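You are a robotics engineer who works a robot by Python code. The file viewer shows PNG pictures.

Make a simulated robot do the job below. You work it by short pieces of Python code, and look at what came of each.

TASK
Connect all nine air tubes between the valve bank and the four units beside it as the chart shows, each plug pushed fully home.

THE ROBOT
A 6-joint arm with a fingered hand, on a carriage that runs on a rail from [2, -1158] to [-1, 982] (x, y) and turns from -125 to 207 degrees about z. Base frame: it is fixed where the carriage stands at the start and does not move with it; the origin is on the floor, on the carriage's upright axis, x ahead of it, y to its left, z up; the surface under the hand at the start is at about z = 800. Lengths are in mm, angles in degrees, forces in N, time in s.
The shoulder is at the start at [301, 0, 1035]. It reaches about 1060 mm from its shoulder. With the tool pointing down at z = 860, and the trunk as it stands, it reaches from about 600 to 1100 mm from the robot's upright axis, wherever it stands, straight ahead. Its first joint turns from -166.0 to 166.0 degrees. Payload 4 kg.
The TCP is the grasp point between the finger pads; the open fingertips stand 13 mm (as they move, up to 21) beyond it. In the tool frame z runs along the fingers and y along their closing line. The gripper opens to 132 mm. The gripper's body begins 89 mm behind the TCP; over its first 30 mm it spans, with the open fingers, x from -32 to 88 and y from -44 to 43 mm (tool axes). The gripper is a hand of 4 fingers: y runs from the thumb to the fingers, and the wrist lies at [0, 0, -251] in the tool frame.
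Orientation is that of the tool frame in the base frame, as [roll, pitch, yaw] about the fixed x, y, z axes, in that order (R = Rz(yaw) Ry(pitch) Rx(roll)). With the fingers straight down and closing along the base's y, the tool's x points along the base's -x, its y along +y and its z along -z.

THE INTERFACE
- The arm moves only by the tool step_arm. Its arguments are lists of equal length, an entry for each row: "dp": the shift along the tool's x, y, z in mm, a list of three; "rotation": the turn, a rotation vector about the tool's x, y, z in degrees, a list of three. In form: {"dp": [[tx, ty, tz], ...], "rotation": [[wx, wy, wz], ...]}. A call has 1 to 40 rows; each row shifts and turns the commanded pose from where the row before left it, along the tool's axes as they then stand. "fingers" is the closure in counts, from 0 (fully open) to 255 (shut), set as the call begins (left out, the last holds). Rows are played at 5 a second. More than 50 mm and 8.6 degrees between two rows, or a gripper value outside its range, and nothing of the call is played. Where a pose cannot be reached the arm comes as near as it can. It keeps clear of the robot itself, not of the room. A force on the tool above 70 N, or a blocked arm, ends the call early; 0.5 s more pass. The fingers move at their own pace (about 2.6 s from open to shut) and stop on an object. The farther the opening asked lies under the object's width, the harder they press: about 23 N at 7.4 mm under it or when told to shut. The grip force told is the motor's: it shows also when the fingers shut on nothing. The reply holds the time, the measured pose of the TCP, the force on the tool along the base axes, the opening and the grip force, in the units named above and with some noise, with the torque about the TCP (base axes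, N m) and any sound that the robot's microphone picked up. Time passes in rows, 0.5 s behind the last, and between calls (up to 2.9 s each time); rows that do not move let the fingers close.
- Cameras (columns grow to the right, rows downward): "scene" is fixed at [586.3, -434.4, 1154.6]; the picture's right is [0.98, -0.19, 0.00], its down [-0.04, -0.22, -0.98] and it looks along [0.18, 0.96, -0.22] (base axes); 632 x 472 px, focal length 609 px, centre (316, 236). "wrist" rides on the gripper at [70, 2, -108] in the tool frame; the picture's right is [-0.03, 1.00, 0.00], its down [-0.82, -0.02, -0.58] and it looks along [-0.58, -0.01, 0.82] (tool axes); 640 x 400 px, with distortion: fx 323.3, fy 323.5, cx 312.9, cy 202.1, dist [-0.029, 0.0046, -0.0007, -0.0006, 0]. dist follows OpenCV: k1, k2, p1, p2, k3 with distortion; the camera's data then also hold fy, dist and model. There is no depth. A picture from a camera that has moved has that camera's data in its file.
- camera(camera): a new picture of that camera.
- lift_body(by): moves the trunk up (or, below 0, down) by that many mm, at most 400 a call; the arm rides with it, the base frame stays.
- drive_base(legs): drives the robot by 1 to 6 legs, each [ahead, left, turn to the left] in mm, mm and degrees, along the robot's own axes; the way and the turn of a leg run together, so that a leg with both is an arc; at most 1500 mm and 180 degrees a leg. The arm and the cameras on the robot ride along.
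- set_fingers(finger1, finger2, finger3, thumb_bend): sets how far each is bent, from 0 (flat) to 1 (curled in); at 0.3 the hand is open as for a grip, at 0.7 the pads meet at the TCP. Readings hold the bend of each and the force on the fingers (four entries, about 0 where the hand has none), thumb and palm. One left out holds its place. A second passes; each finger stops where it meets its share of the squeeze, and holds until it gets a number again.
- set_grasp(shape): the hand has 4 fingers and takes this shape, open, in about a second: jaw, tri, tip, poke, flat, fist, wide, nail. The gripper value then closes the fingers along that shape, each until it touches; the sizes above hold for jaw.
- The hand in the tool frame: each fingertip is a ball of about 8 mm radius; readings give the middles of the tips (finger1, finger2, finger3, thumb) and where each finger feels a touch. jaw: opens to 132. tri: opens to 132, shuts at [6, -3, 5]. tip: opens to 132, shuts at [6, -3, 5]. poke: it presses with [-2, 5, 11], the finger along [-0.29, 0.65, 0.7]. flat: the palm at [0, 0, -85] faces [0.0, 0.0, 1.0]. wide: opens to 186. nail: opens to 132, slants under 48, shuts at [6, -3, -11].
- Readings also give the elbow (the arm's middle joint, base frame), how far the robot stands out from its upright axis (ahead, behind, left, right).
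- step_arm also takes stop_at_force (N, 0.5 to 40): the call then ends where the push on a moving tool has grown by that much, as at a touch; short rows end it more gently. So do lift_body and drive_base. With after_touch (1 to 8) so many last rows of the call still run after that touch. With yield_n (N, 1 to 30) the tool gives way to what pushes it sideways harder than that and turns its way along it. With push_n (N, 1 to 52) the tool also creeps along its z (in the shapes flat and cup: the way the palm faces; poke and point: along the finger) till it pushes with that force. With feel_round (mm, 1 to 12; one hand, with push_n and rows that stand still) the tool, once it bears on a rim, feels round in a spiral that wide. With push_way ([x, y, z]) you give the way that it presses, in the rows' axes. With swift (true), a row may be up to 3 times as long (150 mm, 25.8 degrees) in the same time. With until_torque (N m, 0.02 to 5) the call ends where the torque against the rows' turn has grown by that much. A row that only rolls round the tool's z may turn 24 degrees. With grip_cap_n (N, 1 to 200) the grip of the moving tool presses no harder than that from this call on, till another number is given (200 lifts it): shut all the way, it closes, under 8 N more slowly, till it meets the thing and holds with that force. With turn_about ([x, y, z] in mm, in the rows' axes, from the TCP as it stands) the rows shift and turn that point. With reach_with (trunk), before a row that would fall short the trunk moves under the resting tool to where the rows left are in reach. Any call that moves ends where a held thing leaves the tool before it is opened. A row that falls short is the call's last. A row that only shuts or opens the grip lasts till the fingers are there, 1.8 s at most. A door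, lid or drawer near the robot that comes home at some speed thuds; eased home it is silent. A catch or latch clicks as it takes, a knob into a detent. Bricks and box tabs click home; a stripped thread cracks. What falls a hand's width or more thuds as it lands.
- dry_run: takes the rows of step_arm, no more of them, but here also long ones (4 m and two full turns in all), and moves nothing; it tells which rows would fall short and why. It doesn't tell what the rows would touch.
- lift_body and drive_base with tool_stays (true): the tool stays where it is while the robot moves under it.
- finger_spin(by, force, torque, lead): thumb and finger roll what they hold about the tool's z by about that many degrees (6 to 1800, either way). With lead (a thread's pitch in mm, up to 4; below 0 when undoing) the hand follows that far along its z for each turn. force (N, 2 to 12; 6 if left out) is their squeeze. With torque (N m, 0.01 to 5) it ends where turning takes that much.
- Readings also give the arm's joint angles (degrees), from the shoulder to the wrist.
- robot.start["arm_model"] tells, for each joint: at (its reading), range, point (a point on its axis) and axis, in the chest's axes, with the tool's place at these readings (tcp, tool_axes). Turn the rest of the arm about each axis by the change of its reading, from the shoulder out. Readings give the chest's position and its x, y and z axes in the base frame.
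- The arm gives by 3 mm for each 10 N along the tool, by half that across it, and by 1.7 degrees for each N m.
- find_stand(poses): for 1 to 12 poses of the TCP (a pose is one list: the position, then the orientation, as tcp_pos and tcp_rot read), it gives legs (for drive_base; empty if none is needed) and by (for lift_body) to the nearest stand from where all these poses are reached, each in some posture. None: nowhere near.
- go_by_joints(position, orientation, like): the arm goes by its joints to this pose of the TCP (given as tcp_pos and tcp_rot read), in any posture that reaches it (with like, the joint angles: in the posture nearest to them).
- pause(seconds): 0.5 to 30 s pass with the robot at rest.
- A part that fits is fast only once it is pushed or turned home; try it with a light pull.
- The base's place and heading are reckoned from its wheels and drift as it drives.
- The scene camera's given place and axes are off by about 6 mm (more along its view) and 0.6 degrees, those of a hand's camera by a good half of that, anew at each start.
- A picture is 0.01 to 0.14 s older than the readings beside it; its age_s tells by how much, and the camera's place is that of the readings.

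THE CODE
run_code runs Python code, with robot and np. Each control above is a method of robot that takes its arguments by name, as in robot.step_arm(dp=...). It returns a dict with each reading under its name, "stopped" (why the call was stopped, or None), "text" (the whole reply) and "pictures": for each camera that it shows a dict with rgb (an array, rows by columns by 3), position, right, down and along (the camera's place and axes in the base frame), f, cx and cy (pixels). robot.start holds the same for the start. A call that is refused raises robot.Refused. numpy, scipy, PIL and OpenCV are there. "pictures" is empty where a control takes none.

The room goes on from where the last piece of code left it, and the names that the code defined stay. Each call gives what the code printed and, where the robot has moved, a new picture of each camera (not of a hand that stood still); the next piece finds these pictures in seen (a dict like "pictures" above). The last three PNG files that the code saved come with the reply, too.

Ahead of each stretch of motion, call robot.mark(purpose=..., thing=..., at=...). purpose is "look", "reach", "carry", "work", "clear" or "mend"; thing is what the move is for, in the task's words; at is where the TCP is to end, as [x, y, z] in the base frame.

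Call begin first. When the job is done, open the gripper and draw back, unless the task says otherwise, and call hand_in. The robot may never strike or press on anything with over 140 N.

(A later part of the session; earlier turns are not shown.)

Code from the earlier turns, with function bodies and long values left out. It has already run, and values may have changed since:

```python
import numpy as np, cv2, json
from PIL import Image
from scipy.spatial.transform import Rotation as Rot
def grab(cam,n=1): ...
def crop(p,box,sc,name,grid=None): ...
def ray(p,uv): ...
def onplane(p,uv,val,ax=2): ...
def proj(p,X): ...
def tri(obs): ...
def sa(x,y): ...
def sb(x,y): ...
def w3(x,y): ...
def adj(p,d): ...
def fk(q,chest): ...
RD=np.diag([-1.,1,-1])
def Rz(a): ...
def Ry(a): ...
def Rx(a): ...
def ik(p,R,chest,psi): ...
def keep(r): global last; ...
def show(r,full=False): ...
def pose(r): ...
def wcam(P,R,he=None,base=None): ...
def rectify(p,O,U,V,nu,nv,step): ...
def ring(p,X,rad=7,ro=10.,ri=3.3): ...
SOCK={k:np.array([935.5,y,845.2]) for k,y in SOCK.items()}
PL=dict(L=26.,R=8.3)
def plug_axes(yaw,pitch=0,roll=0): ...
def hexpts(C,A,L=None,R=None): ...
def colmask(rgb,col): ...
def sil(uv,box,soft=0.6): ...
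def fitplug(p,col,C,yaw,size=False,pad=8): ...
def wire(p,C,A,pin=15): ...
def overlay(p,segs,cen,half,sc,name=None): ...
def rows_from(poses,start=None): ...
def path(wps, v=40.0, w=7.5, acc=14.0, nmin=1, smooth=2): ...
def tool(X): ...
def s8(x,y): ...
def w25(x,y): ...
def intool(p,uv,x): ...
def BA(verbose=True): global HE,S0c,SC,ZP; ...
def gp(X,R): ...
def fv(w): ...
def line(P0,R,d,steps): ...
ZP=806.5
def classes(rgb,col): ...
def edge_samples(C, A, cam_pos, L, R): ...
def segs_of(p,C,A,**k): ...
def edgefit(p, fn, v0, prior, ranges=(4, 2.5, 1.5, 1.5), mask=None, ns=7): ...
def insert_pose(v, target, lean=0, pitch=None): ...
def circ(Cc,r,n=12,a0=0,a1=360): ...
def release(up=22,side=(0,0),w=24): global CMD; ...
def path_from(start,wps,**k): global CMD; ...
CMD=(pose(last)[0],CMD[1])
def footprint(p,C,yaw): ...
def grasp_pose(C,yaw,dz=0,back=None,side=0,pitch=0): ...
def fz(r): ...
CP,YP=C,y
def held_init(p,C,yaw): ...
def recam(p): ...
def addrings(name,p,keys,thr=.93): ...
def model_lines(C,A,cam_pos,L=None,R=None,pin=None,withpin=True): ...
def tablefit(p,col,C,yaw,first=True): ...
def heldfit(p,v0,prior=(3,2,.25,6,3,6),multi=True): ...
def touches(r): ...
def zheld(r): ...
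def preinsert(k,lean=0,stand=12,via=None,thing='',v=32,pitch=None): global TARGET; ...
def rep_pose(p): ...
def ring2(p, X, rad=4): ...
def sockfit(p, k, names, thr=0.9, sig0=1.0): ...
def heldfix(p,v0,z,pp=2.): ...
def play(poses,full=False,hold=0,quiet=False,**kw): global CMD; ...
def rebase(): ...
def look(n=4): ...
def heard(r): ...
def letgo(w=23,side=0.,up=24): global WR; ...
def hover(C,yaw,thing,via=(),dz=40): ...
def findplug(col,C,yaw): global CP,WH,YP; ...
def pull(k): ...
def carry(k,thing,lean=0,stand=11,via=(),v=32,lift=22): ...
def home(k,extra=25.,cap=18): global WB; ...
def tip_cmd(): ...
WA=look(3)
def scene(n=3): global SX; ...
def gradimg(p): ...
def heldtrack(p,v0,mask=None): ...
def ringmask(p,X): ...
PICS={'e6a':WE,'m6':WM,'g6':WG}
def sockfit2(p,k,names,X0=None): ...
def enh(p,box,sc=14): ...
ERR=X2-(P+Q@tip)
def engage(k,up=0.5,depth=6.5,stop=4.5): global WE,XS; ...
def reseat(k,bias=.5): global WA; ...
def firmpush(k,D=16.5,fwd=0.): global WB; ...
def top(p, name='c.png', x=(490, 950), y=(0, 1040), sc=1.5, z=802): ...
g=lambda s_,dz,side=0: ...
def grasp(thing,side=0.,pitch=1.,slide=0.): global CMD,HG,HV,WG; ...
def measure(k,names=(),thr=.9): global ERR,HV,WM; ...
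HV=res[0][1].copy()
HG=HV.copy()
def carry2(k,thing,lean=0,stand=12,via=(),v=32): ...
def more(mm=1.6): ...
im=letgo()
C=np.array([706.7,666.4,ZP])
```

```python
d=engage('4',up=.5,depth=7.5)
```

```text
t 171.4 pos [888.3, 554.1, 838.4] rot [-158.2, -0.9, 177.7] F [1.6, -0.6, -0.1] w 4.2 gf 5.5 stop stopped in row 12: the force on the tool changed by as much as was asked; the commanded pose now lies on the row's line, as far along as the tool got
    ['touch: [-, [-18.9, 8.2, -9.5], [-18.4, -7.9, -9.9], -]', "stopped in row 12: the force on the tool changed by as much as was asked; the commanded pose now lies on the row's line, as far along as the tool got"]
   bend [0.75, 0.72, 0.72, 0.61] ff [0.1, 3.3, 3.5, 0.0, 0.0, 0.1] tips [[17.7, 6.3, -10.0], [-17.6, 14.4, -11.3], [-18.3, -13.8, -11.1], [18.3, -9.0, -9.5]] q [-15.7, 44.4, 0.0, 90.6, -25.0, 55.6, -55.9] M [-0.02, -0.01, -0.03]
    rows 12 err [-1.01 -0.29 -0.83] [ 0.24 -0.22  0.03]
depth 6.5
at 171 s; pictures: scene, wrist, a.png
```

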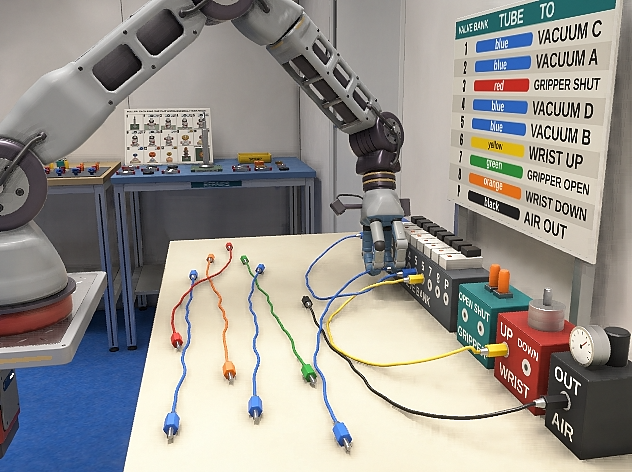

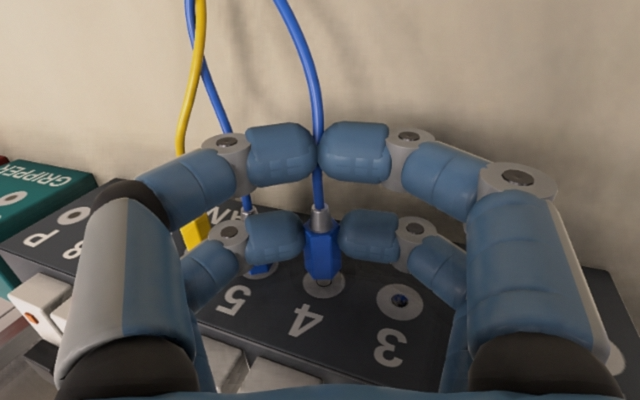

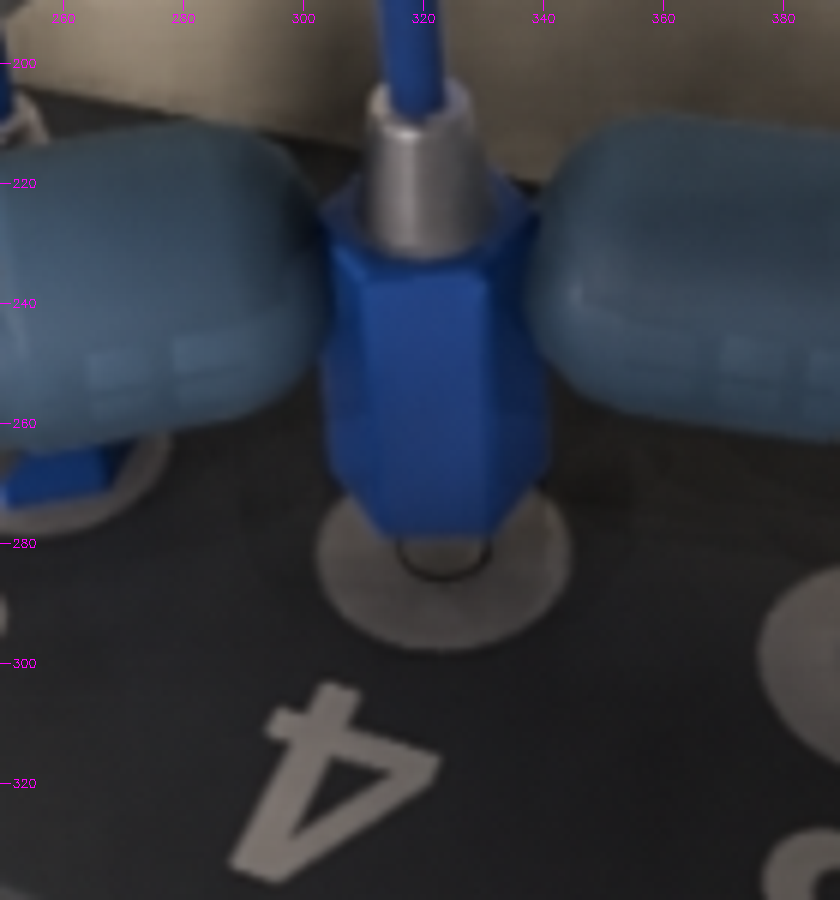

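```python
reseat('4')
```

```text
t 172.3 pos [887.1, 552.7, 835.7] rot [-157.8, 0.0, -179.8] F [0.7, -0.1, 1.1] w 18.5 gf 0.1 stop None
    rows 2 err [-0.64  0.12 -1.27] [-0.2 -0.   0.2]
at 172 s; pictures: scene, wrist, b.png
```

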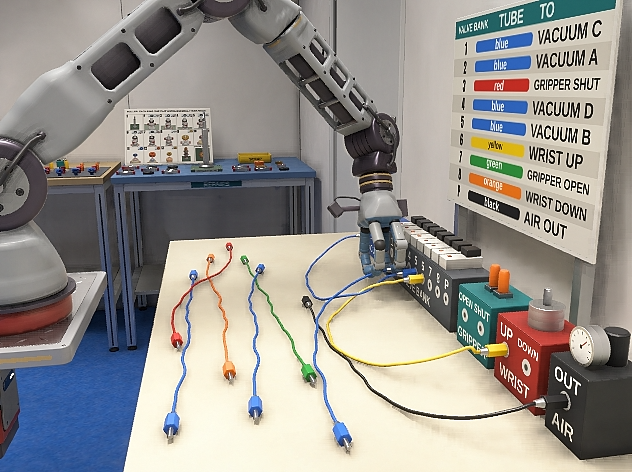

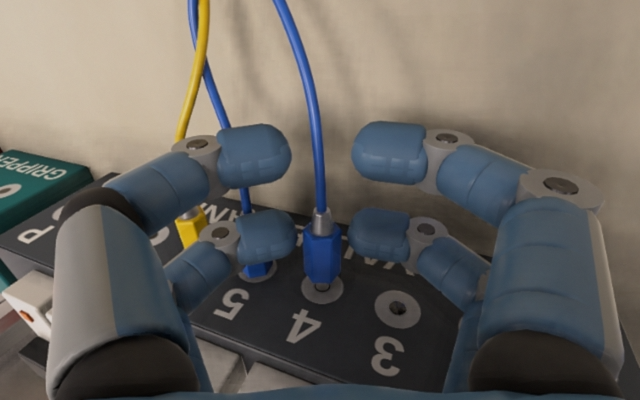

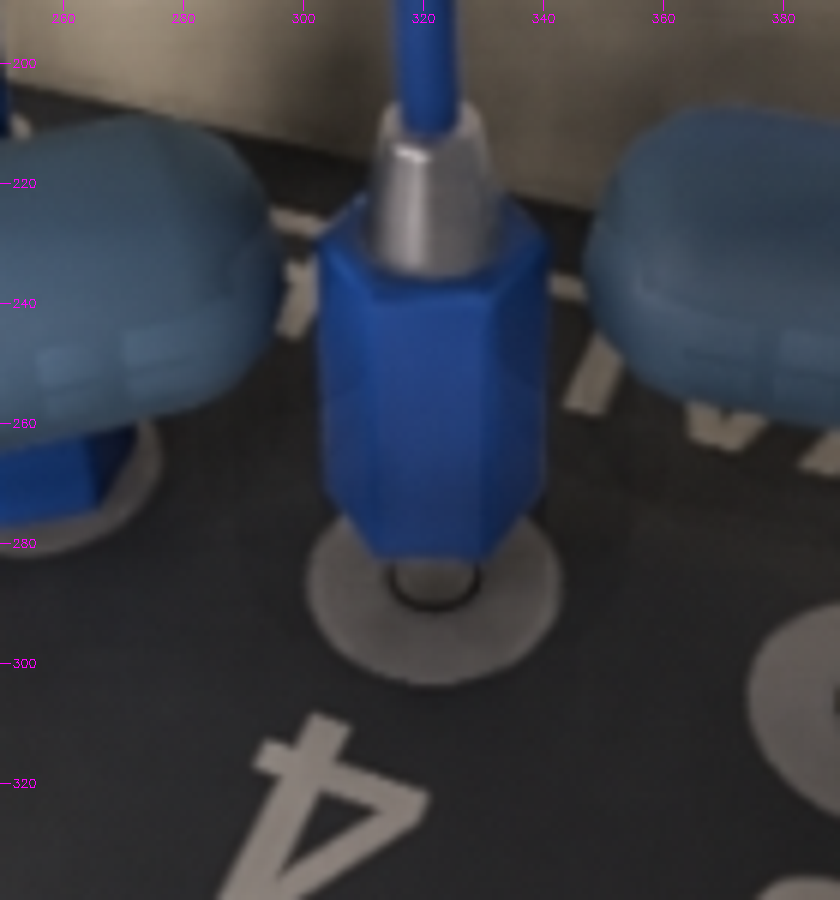

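```python
ok=firmpush('4',D=16,fwd=2.5);print(ok)
if ok: print(pull('4'))
```

```text
t 173.1 pos [889.9, 552.8, 837.1] rot [-158.1, 0.0, -179.7] F [-1.2, -0.5, -0.4] w 9.6 gf 0.0 stop None
    ['touch: [-, [-17.4, 8.5, -10.5], [-18.8, -8.3, -10.2], -]']
   bend [0.73, 0.71, 0.71, 0.59] ff [0.0, 0.9, 0.9, 0.0, 0.1, 0.0] tips [[18.1, 9.6, -11.4], [-17.6, 15.4, -9.1], [-19.3, -14.4, -10.5], [17.6, -10.9, -11.6]] q [-15.8, 43.9, 0.0, 92.1, -26.7, 53.3, -56.5] M [0.04, -0.01, 0.02]
    rows 1 err [-0.34  0.22  0.13] [0.1 0.  0.3]
t 174.8 pos [899.4, 552.4, 836.2] rot [-157.8, -0.3, -179.8] F [-12.4, 1.1, 0.4] w 0.1 gf 18.0 stop None
    ['touch: [-, [-16.9, 5.4, -13.6], [-17.4, -7.7, -11.7], -]', 'heard: snap']
   bend [0.75, 0.74, 0.72, 0.62] ff [0.1, 15.6, 16.0, 0.1, 0.0, 0.0] tips [[17.9, 6.2, -9.9], [-18.4, 10.3, -12.4], [-18.1, -13.1, -11.4], [18.1, -7.3, -9.5]] q [-15.5, 45.3, 0.0, 89.4, -26.4, 54.7, -57.4] M [-0.07, -0.11, 0.08]
    rows 8 err [-6.84 -0.18 -0.77] [-0.2  0.3  0.2]
True
t 175.7 pos [899.6, 552.4, 835.6] rot [-158.1, 0.1, -179.7] F [4.5, 2.0, 0.5] w 0.1 gf 18.1 stop None
    ['mean force: [4.73, 1.61, 0.29]', 'touch: [-, [-17.8, 6.3, -14.0], [-17.3, -8.5, -10.0], -]']
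    rows 4 err [ 1.04 -0.18 -1.37] [ 0.1 -0.1  0.3]
4.5
at 176 s; pictures: scene, wrist, a.png
```

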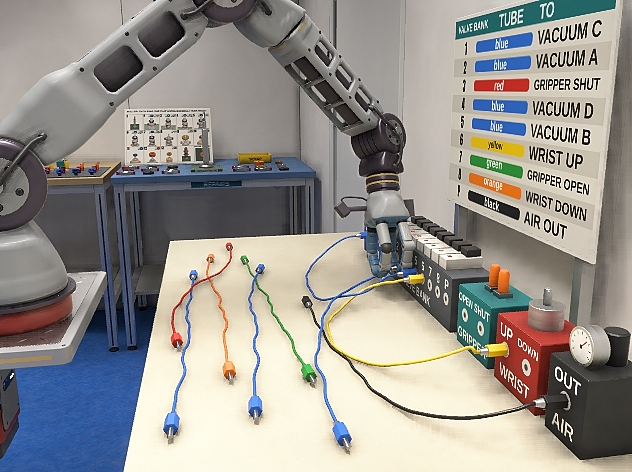

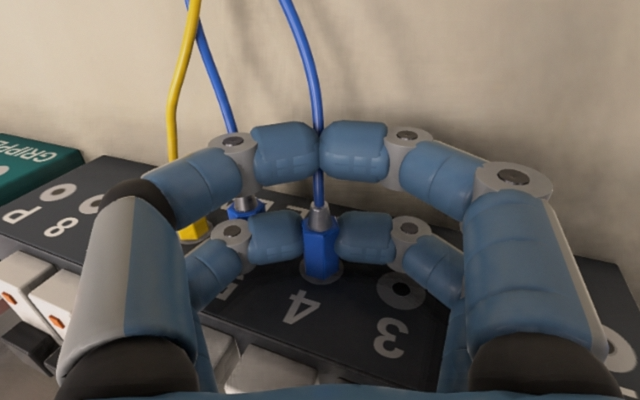

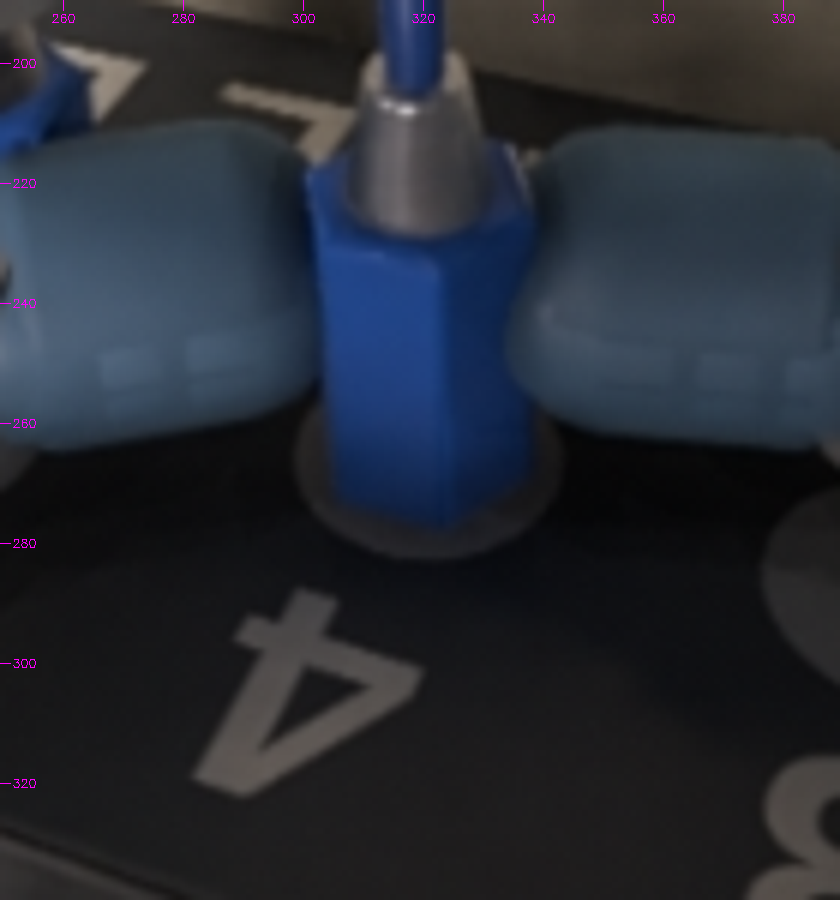

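```python
def pl(PR):
    P,R=PR;return list(map(float,P))+list(map(float,Rot.from_matrix(R).as_euler('xyz',degrees=True)))
G={'b1n':grasp_pose([537,175],-90),'rn':grasp_pose([535,405],-88),'b1f':grasp_pose([555,722],90),'rf':grasp_pose([633,930],92),'of':grasp_pose([590,838],83),'on':grasp_pose([604,294],-89)}
for k,l in (('A',-22),('C',22),('DOWN',8),('3',-22),('SHUT',0)):
    P,R=insert_pose(HV,SOCK[k]+[15,0,0],lean=l);G[k]=(P,R)
for k,v in G.items(): print(k,robot.find_stand(poses=[pl(v)])['text'][:200])
print(robot.find_stand(poses=[pl(v) for v in G.values()])['text'])
print(last['text'])
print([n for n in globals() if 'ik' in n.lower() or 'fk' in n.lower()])
print(robot.start['arm_model'])
```

```text
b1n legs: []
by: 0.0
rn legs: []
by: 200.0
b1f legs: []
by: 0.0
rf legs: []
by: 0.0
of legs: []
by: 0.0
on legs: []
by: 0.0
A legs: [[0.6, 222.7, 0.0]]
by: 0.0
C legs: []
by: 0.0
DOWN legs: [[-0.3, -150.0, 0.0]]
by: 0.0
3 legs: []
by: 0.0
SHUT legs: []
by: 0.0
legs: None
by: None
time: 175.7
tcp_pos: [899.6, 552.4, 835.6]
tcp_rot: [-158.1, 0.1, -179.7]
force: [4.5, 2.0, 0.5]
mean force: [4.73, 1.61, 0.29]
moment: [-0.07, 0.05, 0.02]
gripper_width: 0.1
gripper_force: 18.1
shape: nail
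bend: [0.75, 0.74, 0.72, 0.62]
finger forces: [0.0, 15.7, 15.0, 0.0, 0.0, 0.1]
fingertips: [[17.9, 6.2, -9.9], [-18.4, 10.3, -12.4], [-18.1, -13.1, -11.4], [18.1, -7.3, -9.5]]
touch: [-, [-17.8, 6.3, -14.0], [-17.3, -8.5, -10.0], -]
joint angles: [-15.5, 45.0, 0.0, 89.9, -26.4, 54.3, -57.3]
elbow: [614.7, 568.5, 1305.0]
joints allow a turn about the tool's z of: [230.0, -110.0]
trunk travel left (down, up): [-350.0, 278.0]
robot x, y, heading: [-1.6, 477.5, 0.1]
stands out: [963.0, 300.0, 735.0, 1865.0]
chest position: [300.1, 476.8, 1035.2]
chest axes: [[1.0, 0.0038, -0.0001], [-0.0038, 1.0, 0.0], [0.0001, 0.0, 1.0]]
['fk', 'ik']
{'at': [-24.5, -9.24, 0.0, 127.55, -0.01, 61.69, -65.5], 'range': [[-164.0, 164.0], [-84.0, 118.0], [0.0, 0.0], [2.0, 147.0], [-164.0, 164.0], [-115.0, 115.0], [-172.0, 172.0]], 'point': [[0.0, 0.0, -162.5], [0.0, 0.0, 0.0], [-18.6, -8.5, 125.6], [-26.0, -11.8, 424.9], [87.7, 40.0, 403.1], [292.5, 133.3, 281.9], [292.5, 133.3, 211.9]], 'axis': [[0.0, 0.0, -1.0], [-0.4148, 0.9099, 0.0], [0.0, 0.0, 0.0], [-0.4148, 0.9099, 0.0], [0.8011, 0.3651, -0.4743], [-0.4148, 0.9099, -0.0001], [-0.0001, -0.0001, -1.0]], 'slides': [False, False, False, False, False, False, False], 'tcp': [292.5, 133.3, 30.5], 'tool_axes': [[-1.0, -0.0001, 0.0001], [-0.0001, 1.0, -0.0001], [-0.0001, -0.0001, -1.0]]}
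at 176 s; pictures: scene, wrist
```

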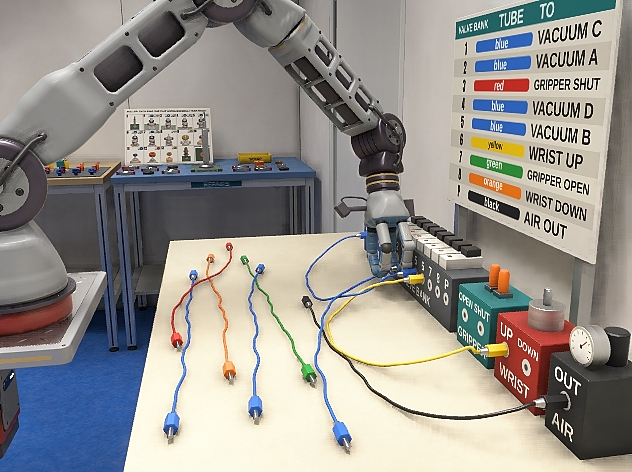

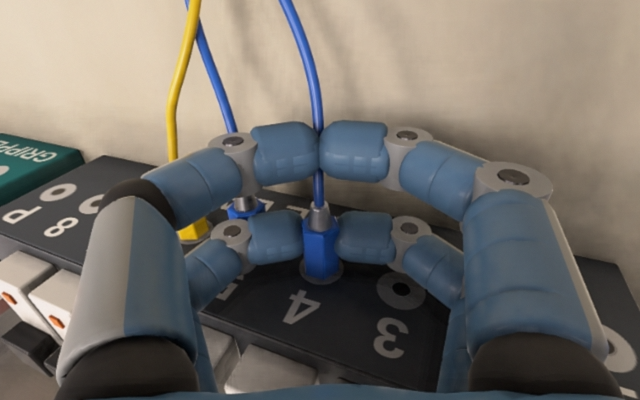

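```python
CH=np.array([300.1,476.8,1035.2])
def hd(R): 
    Q=R@RD.T;return np.degrees(np.arctan2(Q[1,0],Q[0,0]))
def chk(PR,ch=CH):
    q,c=ik(PR[0],PR[1],ch,hd(PR[1]));return q.round(0).tolist(),c
print(chk(CMD))
G2=dict(G)
for k,l in (('A',-22),('A',-15),('C',22),('D',22),('1',-22),('DOWN',8),('DOWN',0),('OUT',0),('3',-22),('SHUT',0),('P',22),('8',22)):
    G2[k+str(l)]=insert_pose(HV,SOCK[k]+[17,0,0],lean=l)
for dz in (0,100,200):
    print('trunk',dz)
    for k,v in G2.items():
        if k in('A','C','DOWN','3','SHUT'):continue
        print('  ',k,*chk(v,CH+[0,0,dz]))
```

```text
([-16.0, 45.0, -0.0, 90.0, -26.0, 54.0, -57.0], np.float64(0.0))
trunk 0
   b1n [50.0, 26.0, 0.0, 138.0, -0.0, 16.0, -50.0] 0.0
   rn [12.0, 19.0, -0.0, 158.0, -0.0, 3.0, -14.0] 0.0
   b1f [-41.0, 24.0, -0.0, 142.0, -0.0, 13.0, -139.0] 0.0
   rf [-52.0, 39.0, -0.0, 106.0, -0.0, 34.0, -130.0] 0.0
   of [-50.0, 31.0, 0.0, 125.0, -0.0, 24.0, -123.0] 0.0
   on [28.0, 25.0, 0.0, 141.0, -0.0, 14.0, -29.0] 0.0
   A-22 [-37.0, 64.0, -0.0, 49.0, -16.0, 82.0, -46.0] 0.0
   A-15 [-35.0, 60.0, 0.0, 56.0, -12.0, 74.0, -48.0] 0.0
   C22 [-19.0, 47.0, 0.0, 86.0, 30.0, 46.0, -91.0] 0.0
   D22 [-16.0, 46.0, 0.0, 88.0, 31.0, 46.0, -94.0] 0.0
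   1-22 [-24.0, 50.0, -0.0, 80.0, -22.0, 63.0, -52.0] 0.0
   DOWN8 [31.0, 54.0, 0.0, 69.0, 7.0, 63.0, -122.0] 0.0
   DOWN0 [28.0, 51.0, -0.0, 73.0, -1.0, 57.0, -116.0] 0.0
   OUT0 [34.0, 57.0, 0.0, 61.0, -1.0, 63.0, -121.0] 0.0
   3-22 [-19.0, 47.0, -0.0, 86.0, -24.0, 59.0, -55.0] 0.0
   SHUT0 [19.0, 45.0, 0.0, 85.0, -1.0, 51.0, -107.0] 0.0
   P22 [17.0, 46.0, -0.0, 88.0, 25.0, 57.0, -121.0] 0.0
   822 [14.0, 45.0, 0.0, 90.0, 26.0, 55.0, -119.0] 0.0
trunk 100
   b1n [50.0, 42.0, 0.0, 136.0, -0.0, 2.0, -50.0] 0.0
   rn [12.0, 43.0, 0.0, 155.0, -0.0, -18.0, -14.0] 0.0
   b1f [-41.0, 42.0, 0.0, 140.0, -0.0, -2.0, -139.0] 0.0
   rf [-52.0, 50.0, 0.0, 105.0, -0.0, 24.0, -130.0] 0.0
   of [-50.0, 45.0, 0.0, 123.0, -0.0, 12.0, -123.0] 0.0
   on [28.0, 42.0, -0.0, 140.0, 0.0, -1.0, -29.0] 0.0
   A-22 [-37.0, 72.0, 0.0, 48.0, -17.0, 75.0, -44.0] 0.0
   A-15 [-35.0, 68.0, 0.0, 56.0, -12.0, 67.0, -47.0] 0.0
   C22 [-19.0, 56.0, 0.0, 85.0, 36.0, 39.0, -98.0] 0.0
   D22 [-16.0, 55.0, -0.0, 87.0, 36.0, 39.0, -101.0] 0.0
   1-22 [-24.0, 59.0, 0.0, 79.0, -23.0, 56.0, -48.0] 0.0
   DOWN8 [31.0, 62.0, 0.0, 69.0, 7.0, 55.0, -123.0] 0.0
   DOWN0 [28.0, 60.0, 0.0, 73.0, -1.0, 49.0, -116.0] 0.0
   OUT0 [34.0, 65.0, -0.0, 61.0, -1.0, 55.0, -121.0] 0.0
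   3-22 [-19.0, 56.0, 0.0, 85.0, -26.0, 51.0, -50.0] 0.0
   SHUT0 [19.0, 54.0, 0.0, 86.0, -1.0, 42.0, -107.0] 0.0
   P22 [17.0, 55.0, 0.0, 87.0, 27.0, 49.0, -125.0] 0.0
   822 [14.0, 54.0, -0.0, 89.0, 29.0, 48.0, -124.0] 0.0
trunk 200
   b1n [50.0, 58.0, 0.0, 130.0, -0.0, -8.0, -50.0] 0.0
   rn [12.0, 63.0, -0.0, 148.0, -0.0, -31.0, -14.0] 0.0
   b1f [-41.0, 58.0, 0.0, 134.0, -0.0, -13.0, -139.0] 0.0
   rf [-52.0, 62.0, -0.0, 100.0, -0.0, 17.0, -130.0] 0.0
   of [-50.0, 59.0, 0.0, 118.0, -0.0, 3.0, -123.0] 0.0
   on [28.0, 58.0, -0.0, 134.0, -0.0, -12.0, -29.0] 0.0
   A-22 [-37.0, 83.0, -0.0, 41.0, -17.0, 72.0, -43.0] 0.0
   A-15 [-35.0, 78.0, 0.0, 50.0, -13.0, 63.0, -46.0] 0.0
   C22 [-19.0, 67.0, 0.0, 81.0, 41.0, 34.0, -104.0] 0.0
   D22 [-16.0, 66.0, 0.0, 83.0, 42.0, 34.0, -108.0] 0.0
   1-22 [-24.0, 69.0, 0.0, 75.0, -25.0, 50.0, -45.0] 0.0
   DOWN8 [31.0, 72.0, -0.0, 64.0, 8.0, 50.0, -124.0] 0.0
   DOWN0 [28.0, 69.0, -0.0, 70.0, -1.0, 43.0, -116.0] 0.0
   OUT0 [34.0, 75.0, -0.0, 57.0, -1.0, 50.0, -121.0] 0.0
   3-22 [-19.0, 67.0, -0.0, 81.0, -29.0, 45.0, -46.0] 0.0
   SHUT0 [19.0, 65.0, -0.0, 82.0, -1.0, 35.0, -106.0] 0.0
   P22 [17.0, 66.0, -0.0, 83.0, 30.0, 44.0, -130.0] 0.0
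   822 [14.0, 65.0, -0.0, 85.0, 32.0, 42.0, -129.0] 0.0
at 176 s; pictures: none, as the robot has not moved
```

```python
def reseat(k,bias=.5,adv=2.):
    global WA
    P0,Rc=CMD;Q=Rc@RD.T;up=Q[:,2];t=tip_cmd()-bias*up
    Gx=P0[0]+min(0,last['force'][0])/2.4+HV[0]-6+adv
    lean=np.degrees(np.arctan2(-up[1],up[2]));Rn=Rx(lean)@RD
    G=np.array([Gx,t[1],t[2]])-.3*up
    robot.mark(purpose='work',thing='firm grip on the plug in socket '+k,at=gp(G,Rn)[0].round().tolist())
    r=play([(P0+[-1,0,0],Rc),gp(G,Rn)],fingers=fv(19.5))
    WA=look(2);PICS['a'+k]=WA;crop(WA,(250,190,390,340),6,'b.png',20)
S=scene();C,yw,_=fitplug(S,'blue',np.array([537,175,ZP]),-90);print(C,yw)
im=letgo();Image.fromarray(np.array(im)).save('a.png')
hover(C,yw,'blue tube plug for VACUUM C',via=[(np.array([830,530,895.]),Rx(-14)@Rz(-10)@RD),(np.array([590,250,875.]),Rz(-80)@RD)])
Image.fromarray(findplug('blue',C,yw)).save('b.png');print(CP,YP)
```

```text
[536.73 177.12 806.4 ] -91.63795026204025
t 176.9 pos [890.2, 561.3, 859.8] rot [-158.1, 0.1, -179.7] F [-0.3, 0.3, 0.4] w 23.7 gf 0.0 stop None
    rows 4 err [-1.36 -0.27  0.58] [ 0.1 -0.1  0.3]
t 180.6 pos [538.2, 198.7, 833.6] rot [179.8, -0.3, 88.3] F [-0.4, -0.4, -0.2] w 23.5 gf 0.2 stop None
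    rows 16 err [ 0.95 -2.02 -3.4 ] [ 0.29 -0.21 -0.06]
plug [537.34 175.65 806.4 ] -92.1 q 81
[537.34 175.65 806.4 ] -92.08342682470143
at 181 s; pictures: scene, wrist, a.png, b.png
```

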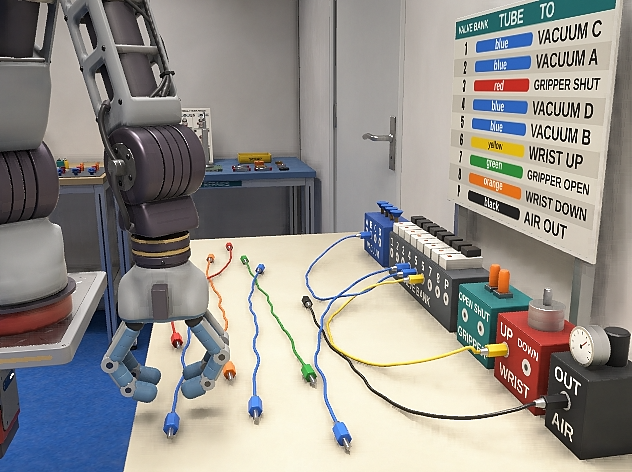

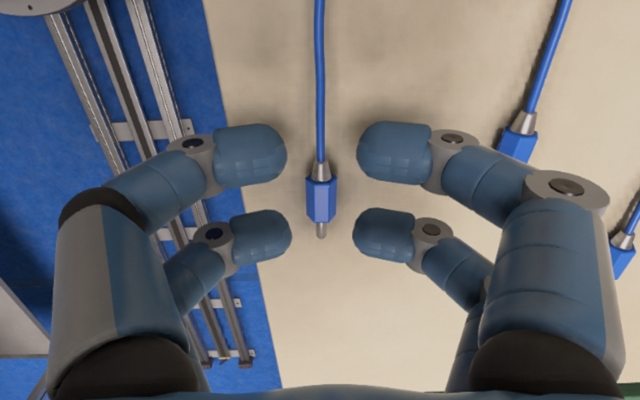

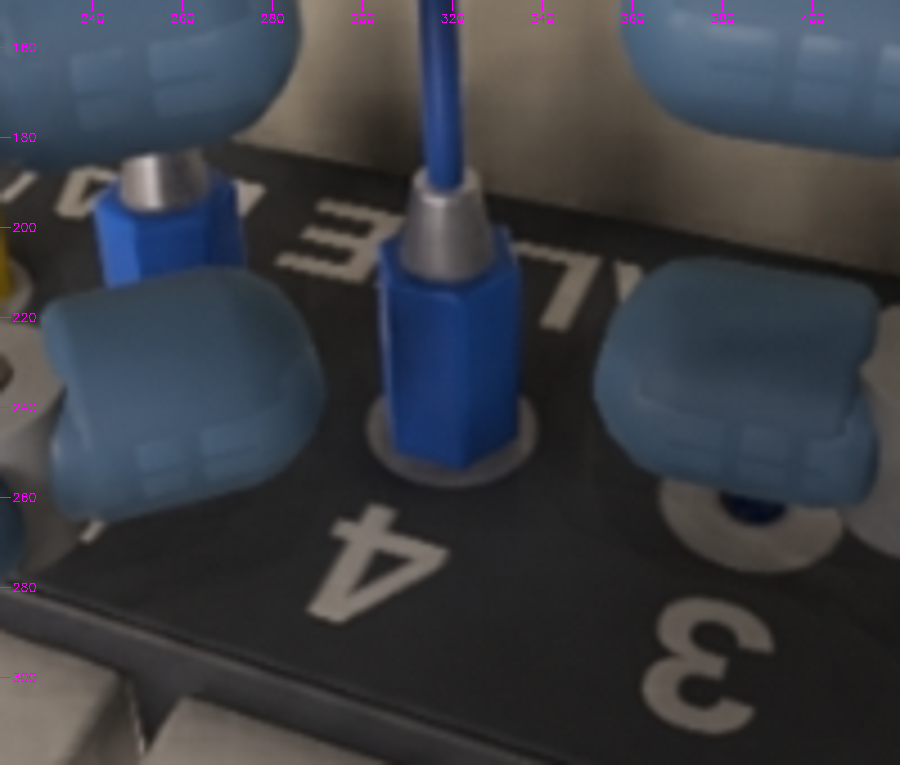

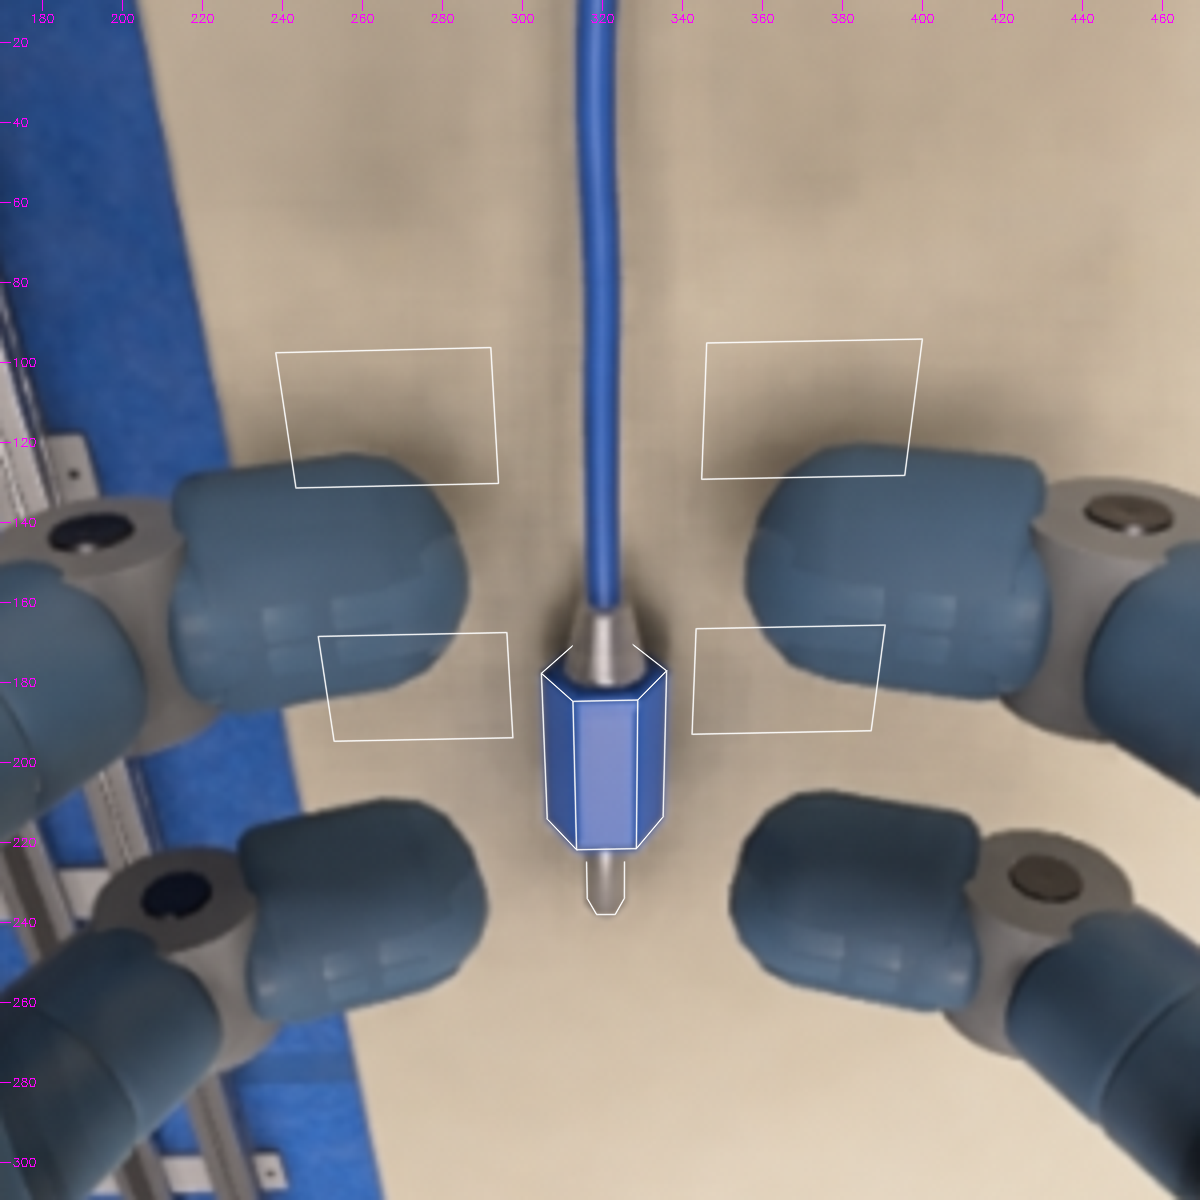

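```python
print(grasp('blue tube plug for VACUUM C',pitch=1.5))
```

```text
t 182.2 pos [539.6, 198.6, 796.3] rot [179.8, -1.3, 87.8] F [-0.9, 1.1, 8.2] w 24.3 gf 0.0 stop None
    ['mean force: [-0.4, 1.01, 7.01]', 'touch: [[14.6, 14.9, -3.4], [-21.8, 15.8, -3.6], [-21.7, -15.9, -3.7], [16.7, -18.6, -3.0]]']
    rows 8 err [ 1.54 -0.91 -0.48] [-0.21 -0.19 -0.12]
t 182.8 pos [539.7, 198.6, 796.3] rot [179.8, -1.3, 87.8] F [-0.2, 1.8, 7.4] w 23.8 gf 0.0 stop None
    ['mean force: [-0.75, 1.36, 7.39]', 'touch: [[14.4, 15.0, -2.9], [-21.8, 15.7, -3.7], [-22.2, -15.7, -3.7], -]']
    rows 2 err [ 1.64 -0.91 -0.48] [-0.21 -0.19 -0.12]
t 184.6 pos [539.4, 198.7, 796.4] rot [179.8, -1.6, 87.8] F [0.1, -0.4, 2.6] w 4.7 gf 4.6 stop None
    ['mean force: [0.15, -0.21, 3.57]', 'touch: [[18.5, 5.4, -2.1], [-18.7, 8.3, -10.5], [-18.0, -9.4, -10.1], [18.0, -9.9, -3.6]]']
   bend [0.75, 0.72, 0.72, 0.6] ff [0.7, 3.7, 4.2, 0.1, 0.4, 0.0] tips [[18.3, 6.0, -10.3], [-17.4, 14.3, -10.1], [-18.7, -13.9, -10.8], [19.0, -8.9, -9.5]] q [50.5, 26.4, 0.0, 136.8, 3.8, 17.9, -51.7] M [0.01, -0.02, 0.01]
    rows 6 err [ 1.34 -0.81  0.1 ] [ 0.09 -0.2  -0.12]
held [21.68  0.   10.09  1.78  1.5   3.28] 75 touch 10.3 -0.5499999999999998
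True
at 185 s; pictures: scene, wrist, b.png
```

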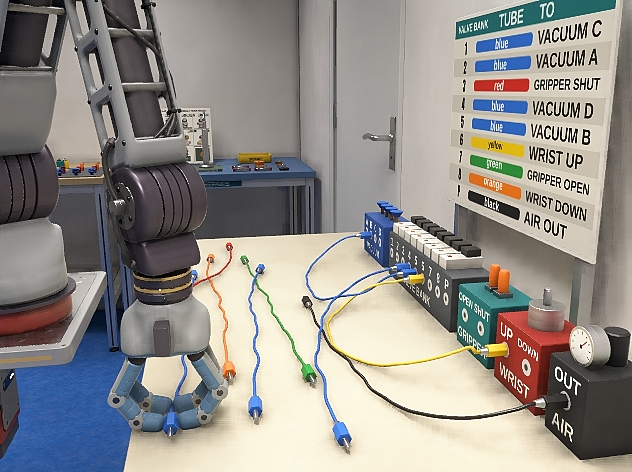

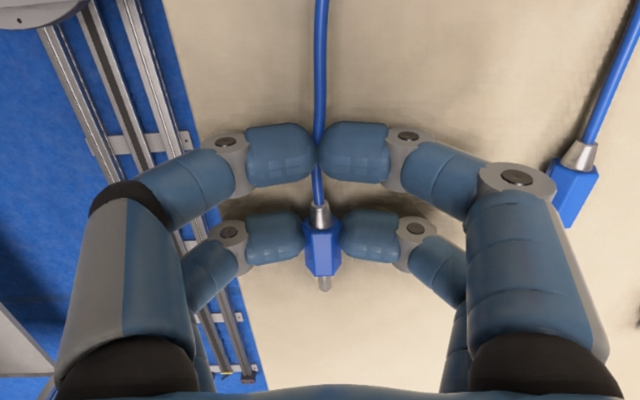

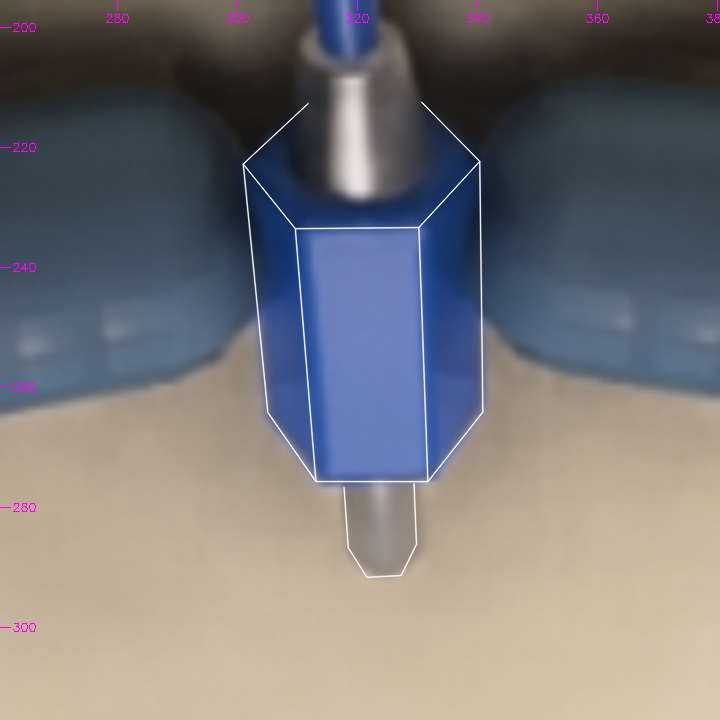

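```python
r=carry('C','blue tube plug to VACUUM C',lean=22,stand=13,v=35,via=lambda Pt,Rt:[(np.array([630,215,885.]),Rz(-58)@RD),(np.array([735,370,910.]),Rz(-10)@RD),(np.array([785,660,900.]),Rx(13)@Rz(8)@RD),(Pt+[-45,-8,24],Rt)])
measure('C',['D'])
```

```text
t 190.8 pos [870.3, 778.6, 840.6] rot [157.6, -2.0, 179.1] F [0.1, 0.5, -0.1] w 4.6 gf 5.5 stop None
    ['touch: [-, [-18.7, 7.5, -10.1], [-17.5, -7.9, -10.1], -]']
    rows 29 err [-0.88 -0.4   2.93] [ 0.44 -0.07  0.17]
held [21.68  0.24  9.8   1.94  3.18  1.05] q 57 touch z 10.1 | tip [920.61 774.94 848.21] axis yaw/pitch [-0.3  1.7] | socket [933.77 776.27 845.75] [('C', 0.95), ('D', 0.97)] d [-0.4   1.46 -0.49] [ 0.13  0.   -0.02  0.04  9.78]
to go [13.16  1.33 -2.46]
at 191 s; pictures: scene, wrist, a.png
```

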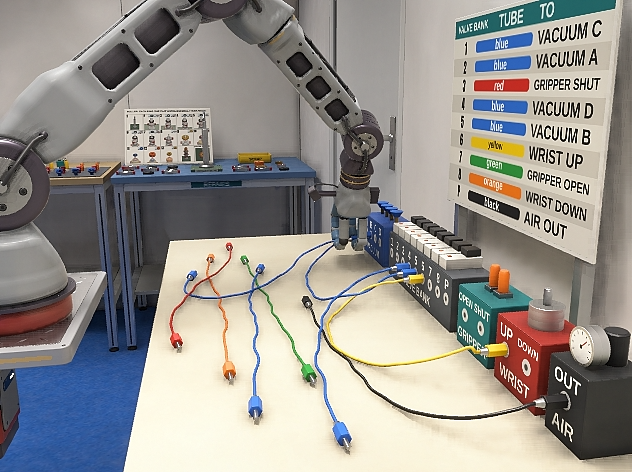

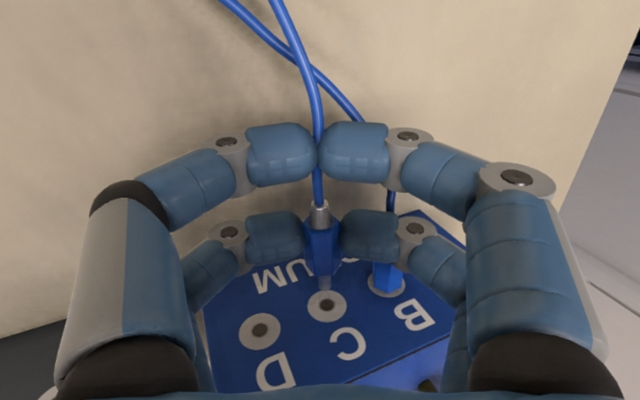

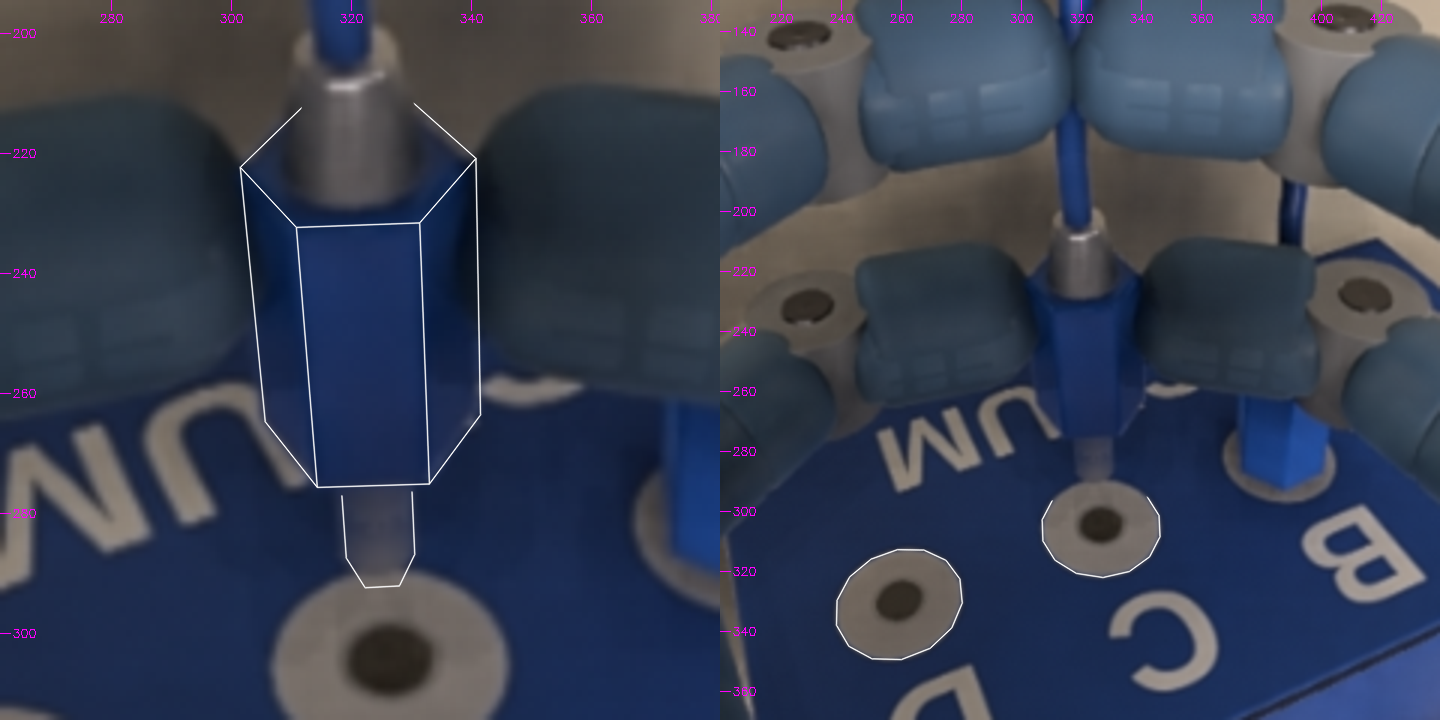

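```python
W=look(12)
def big(p,box,sc=12):
    a=np.array(p['rgb'],float)[box[1]:box[3],box[0]:box[2]];a=(a-a.min())/(a.max()-a.min())*255
    im=np.array(Image.fromarray(a.astype('uint8')).resize(((box[2]-box[0])*sc,(box[3]-box[1])*sc),Image.BICUBIC))
    for v in range(box[1],box[3],5):
        y=int((v-box[1]+.5)*sc);cv2.line(im,(0,y),(25,y),(255,0,255),1);cv2.putText(im,str(v),(28,y+4),0,.45,(255,0,255),1)
    return im
bx=(300,215,350,305)
Image.fromarray(np.hstack([big(WG,bx),big(W,bx)])).save('a.png')
for pz in (0,1.5,3):
    v0=HG.copy();v0[4]=pz
    v,tip,sc,im=heldtrack(W,v0,ringmask(W,np.array([933.77,776.27,845.75])));print(v,tip,round(sc))
```

```text
[21.68  0.22  9.79  2.02  3.09  0.27] [49.62  1.21 11.3 ] 58
[21.68  0.22  9.81  1.98  3.03  0.32] [49.62  1.19 11.29] 58
[21.68  0.23  9.8   1.98  3.13  0.47] [49.62  1.19 11.32] 58
at 191 s; pictures: a.png
```

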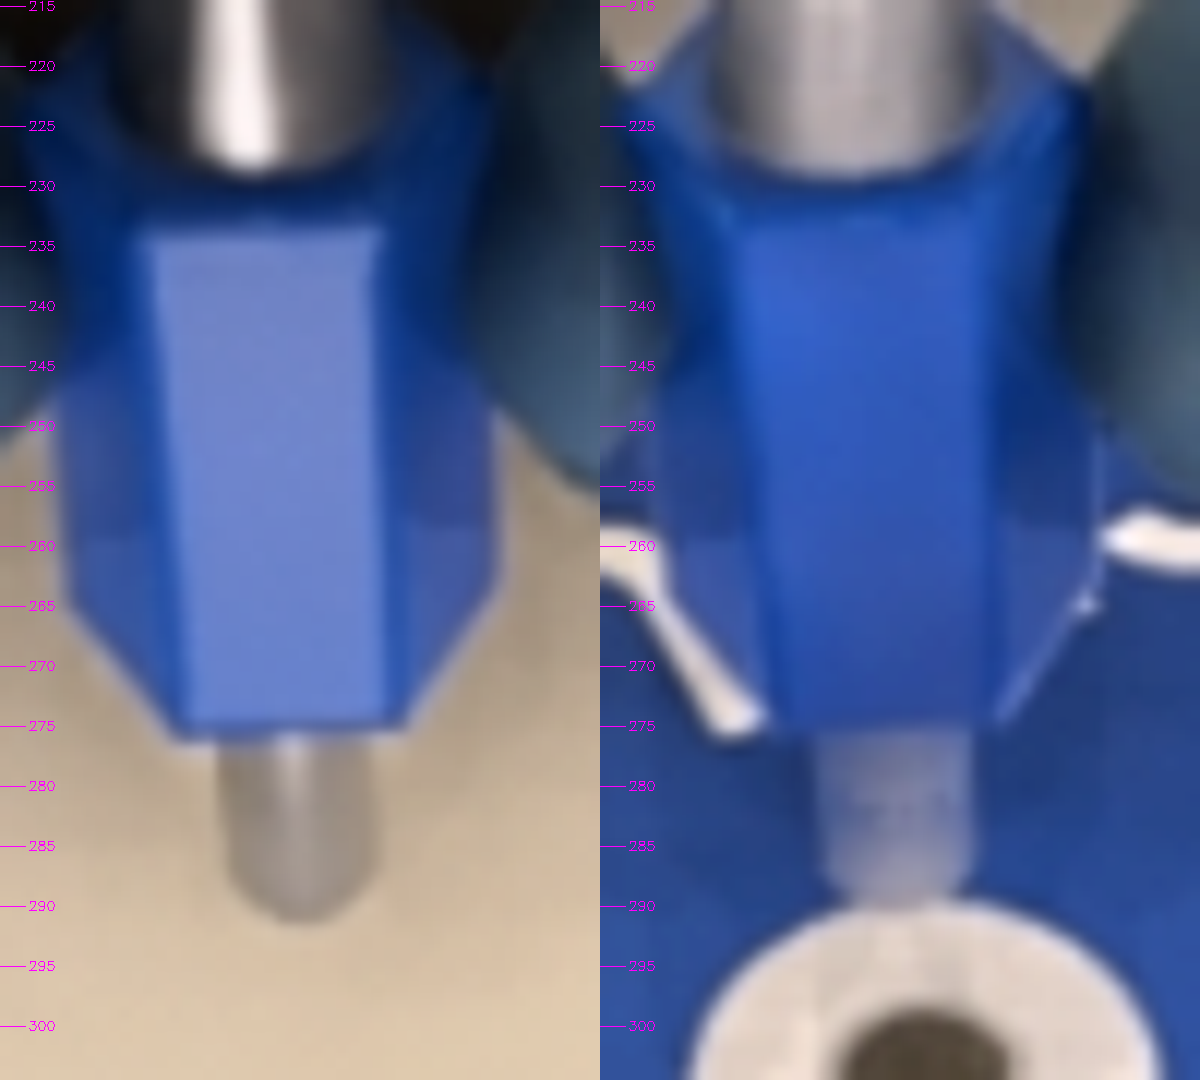

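```python
def tipof(v): return v[:3]+plug_axes(*v[3:])[:,0]*(PL['L']/2+PL['pin'])
def setheld(v):
    global HV,ERR
    P,R=WM['PR'];Q=R@RD.T
    ERR=ERR+Q@(tipof(HV)-tipof(v));HV=np.array(v,float);print('to go',ERR)
v=HV.copy();v[2]=9.6;v[4]=1.5;setheld(v)
d=engage('C',up=.5,depth=7.5)
```

```text
to go [13.15  0.94 -1.52]
t 193.7 pos [888.7, 780.2, 838.4] rot [157.6, -1.9, 179.1] F [-0.1, 0.0, -0.3] w 4.6 gf 5.1 stop stopped in row 12: the force on the tool changed by as much as was asked; the commanded pose now lies on the row's line, as far along as the tool got
    ['touch: [-, [-20.3, 8.0, -9.8], [-18.3, -7.4, -9.7], -]', "stopped in row 12: the force on the tool changed by as much as was asked; the commanded pose now lies on the row's line, as far along as the tool got"]
   bend [0.75, 0.72, 0.72, 0.61] ff [0.1, 3.2, 3.6, 0.1, 0.0, 0.0] tips [[18.3, 6.0, -10.3], [-17.4, 14.3, -10.1], [-18.7, -13.9, -10.8], [19.0, -8.9, -9.5]] q [-18.9, 45.6, 0.0, 88.2, 31.7, 44.5, -92.2] M [-0.03, -0.01, 0.02]
    rows 12 err [-2.91  0.55  1.06] [ 0.44 -0.17  0.17]
depth 4.6
at 194 s; pictures: scene, wrist, a.png
```

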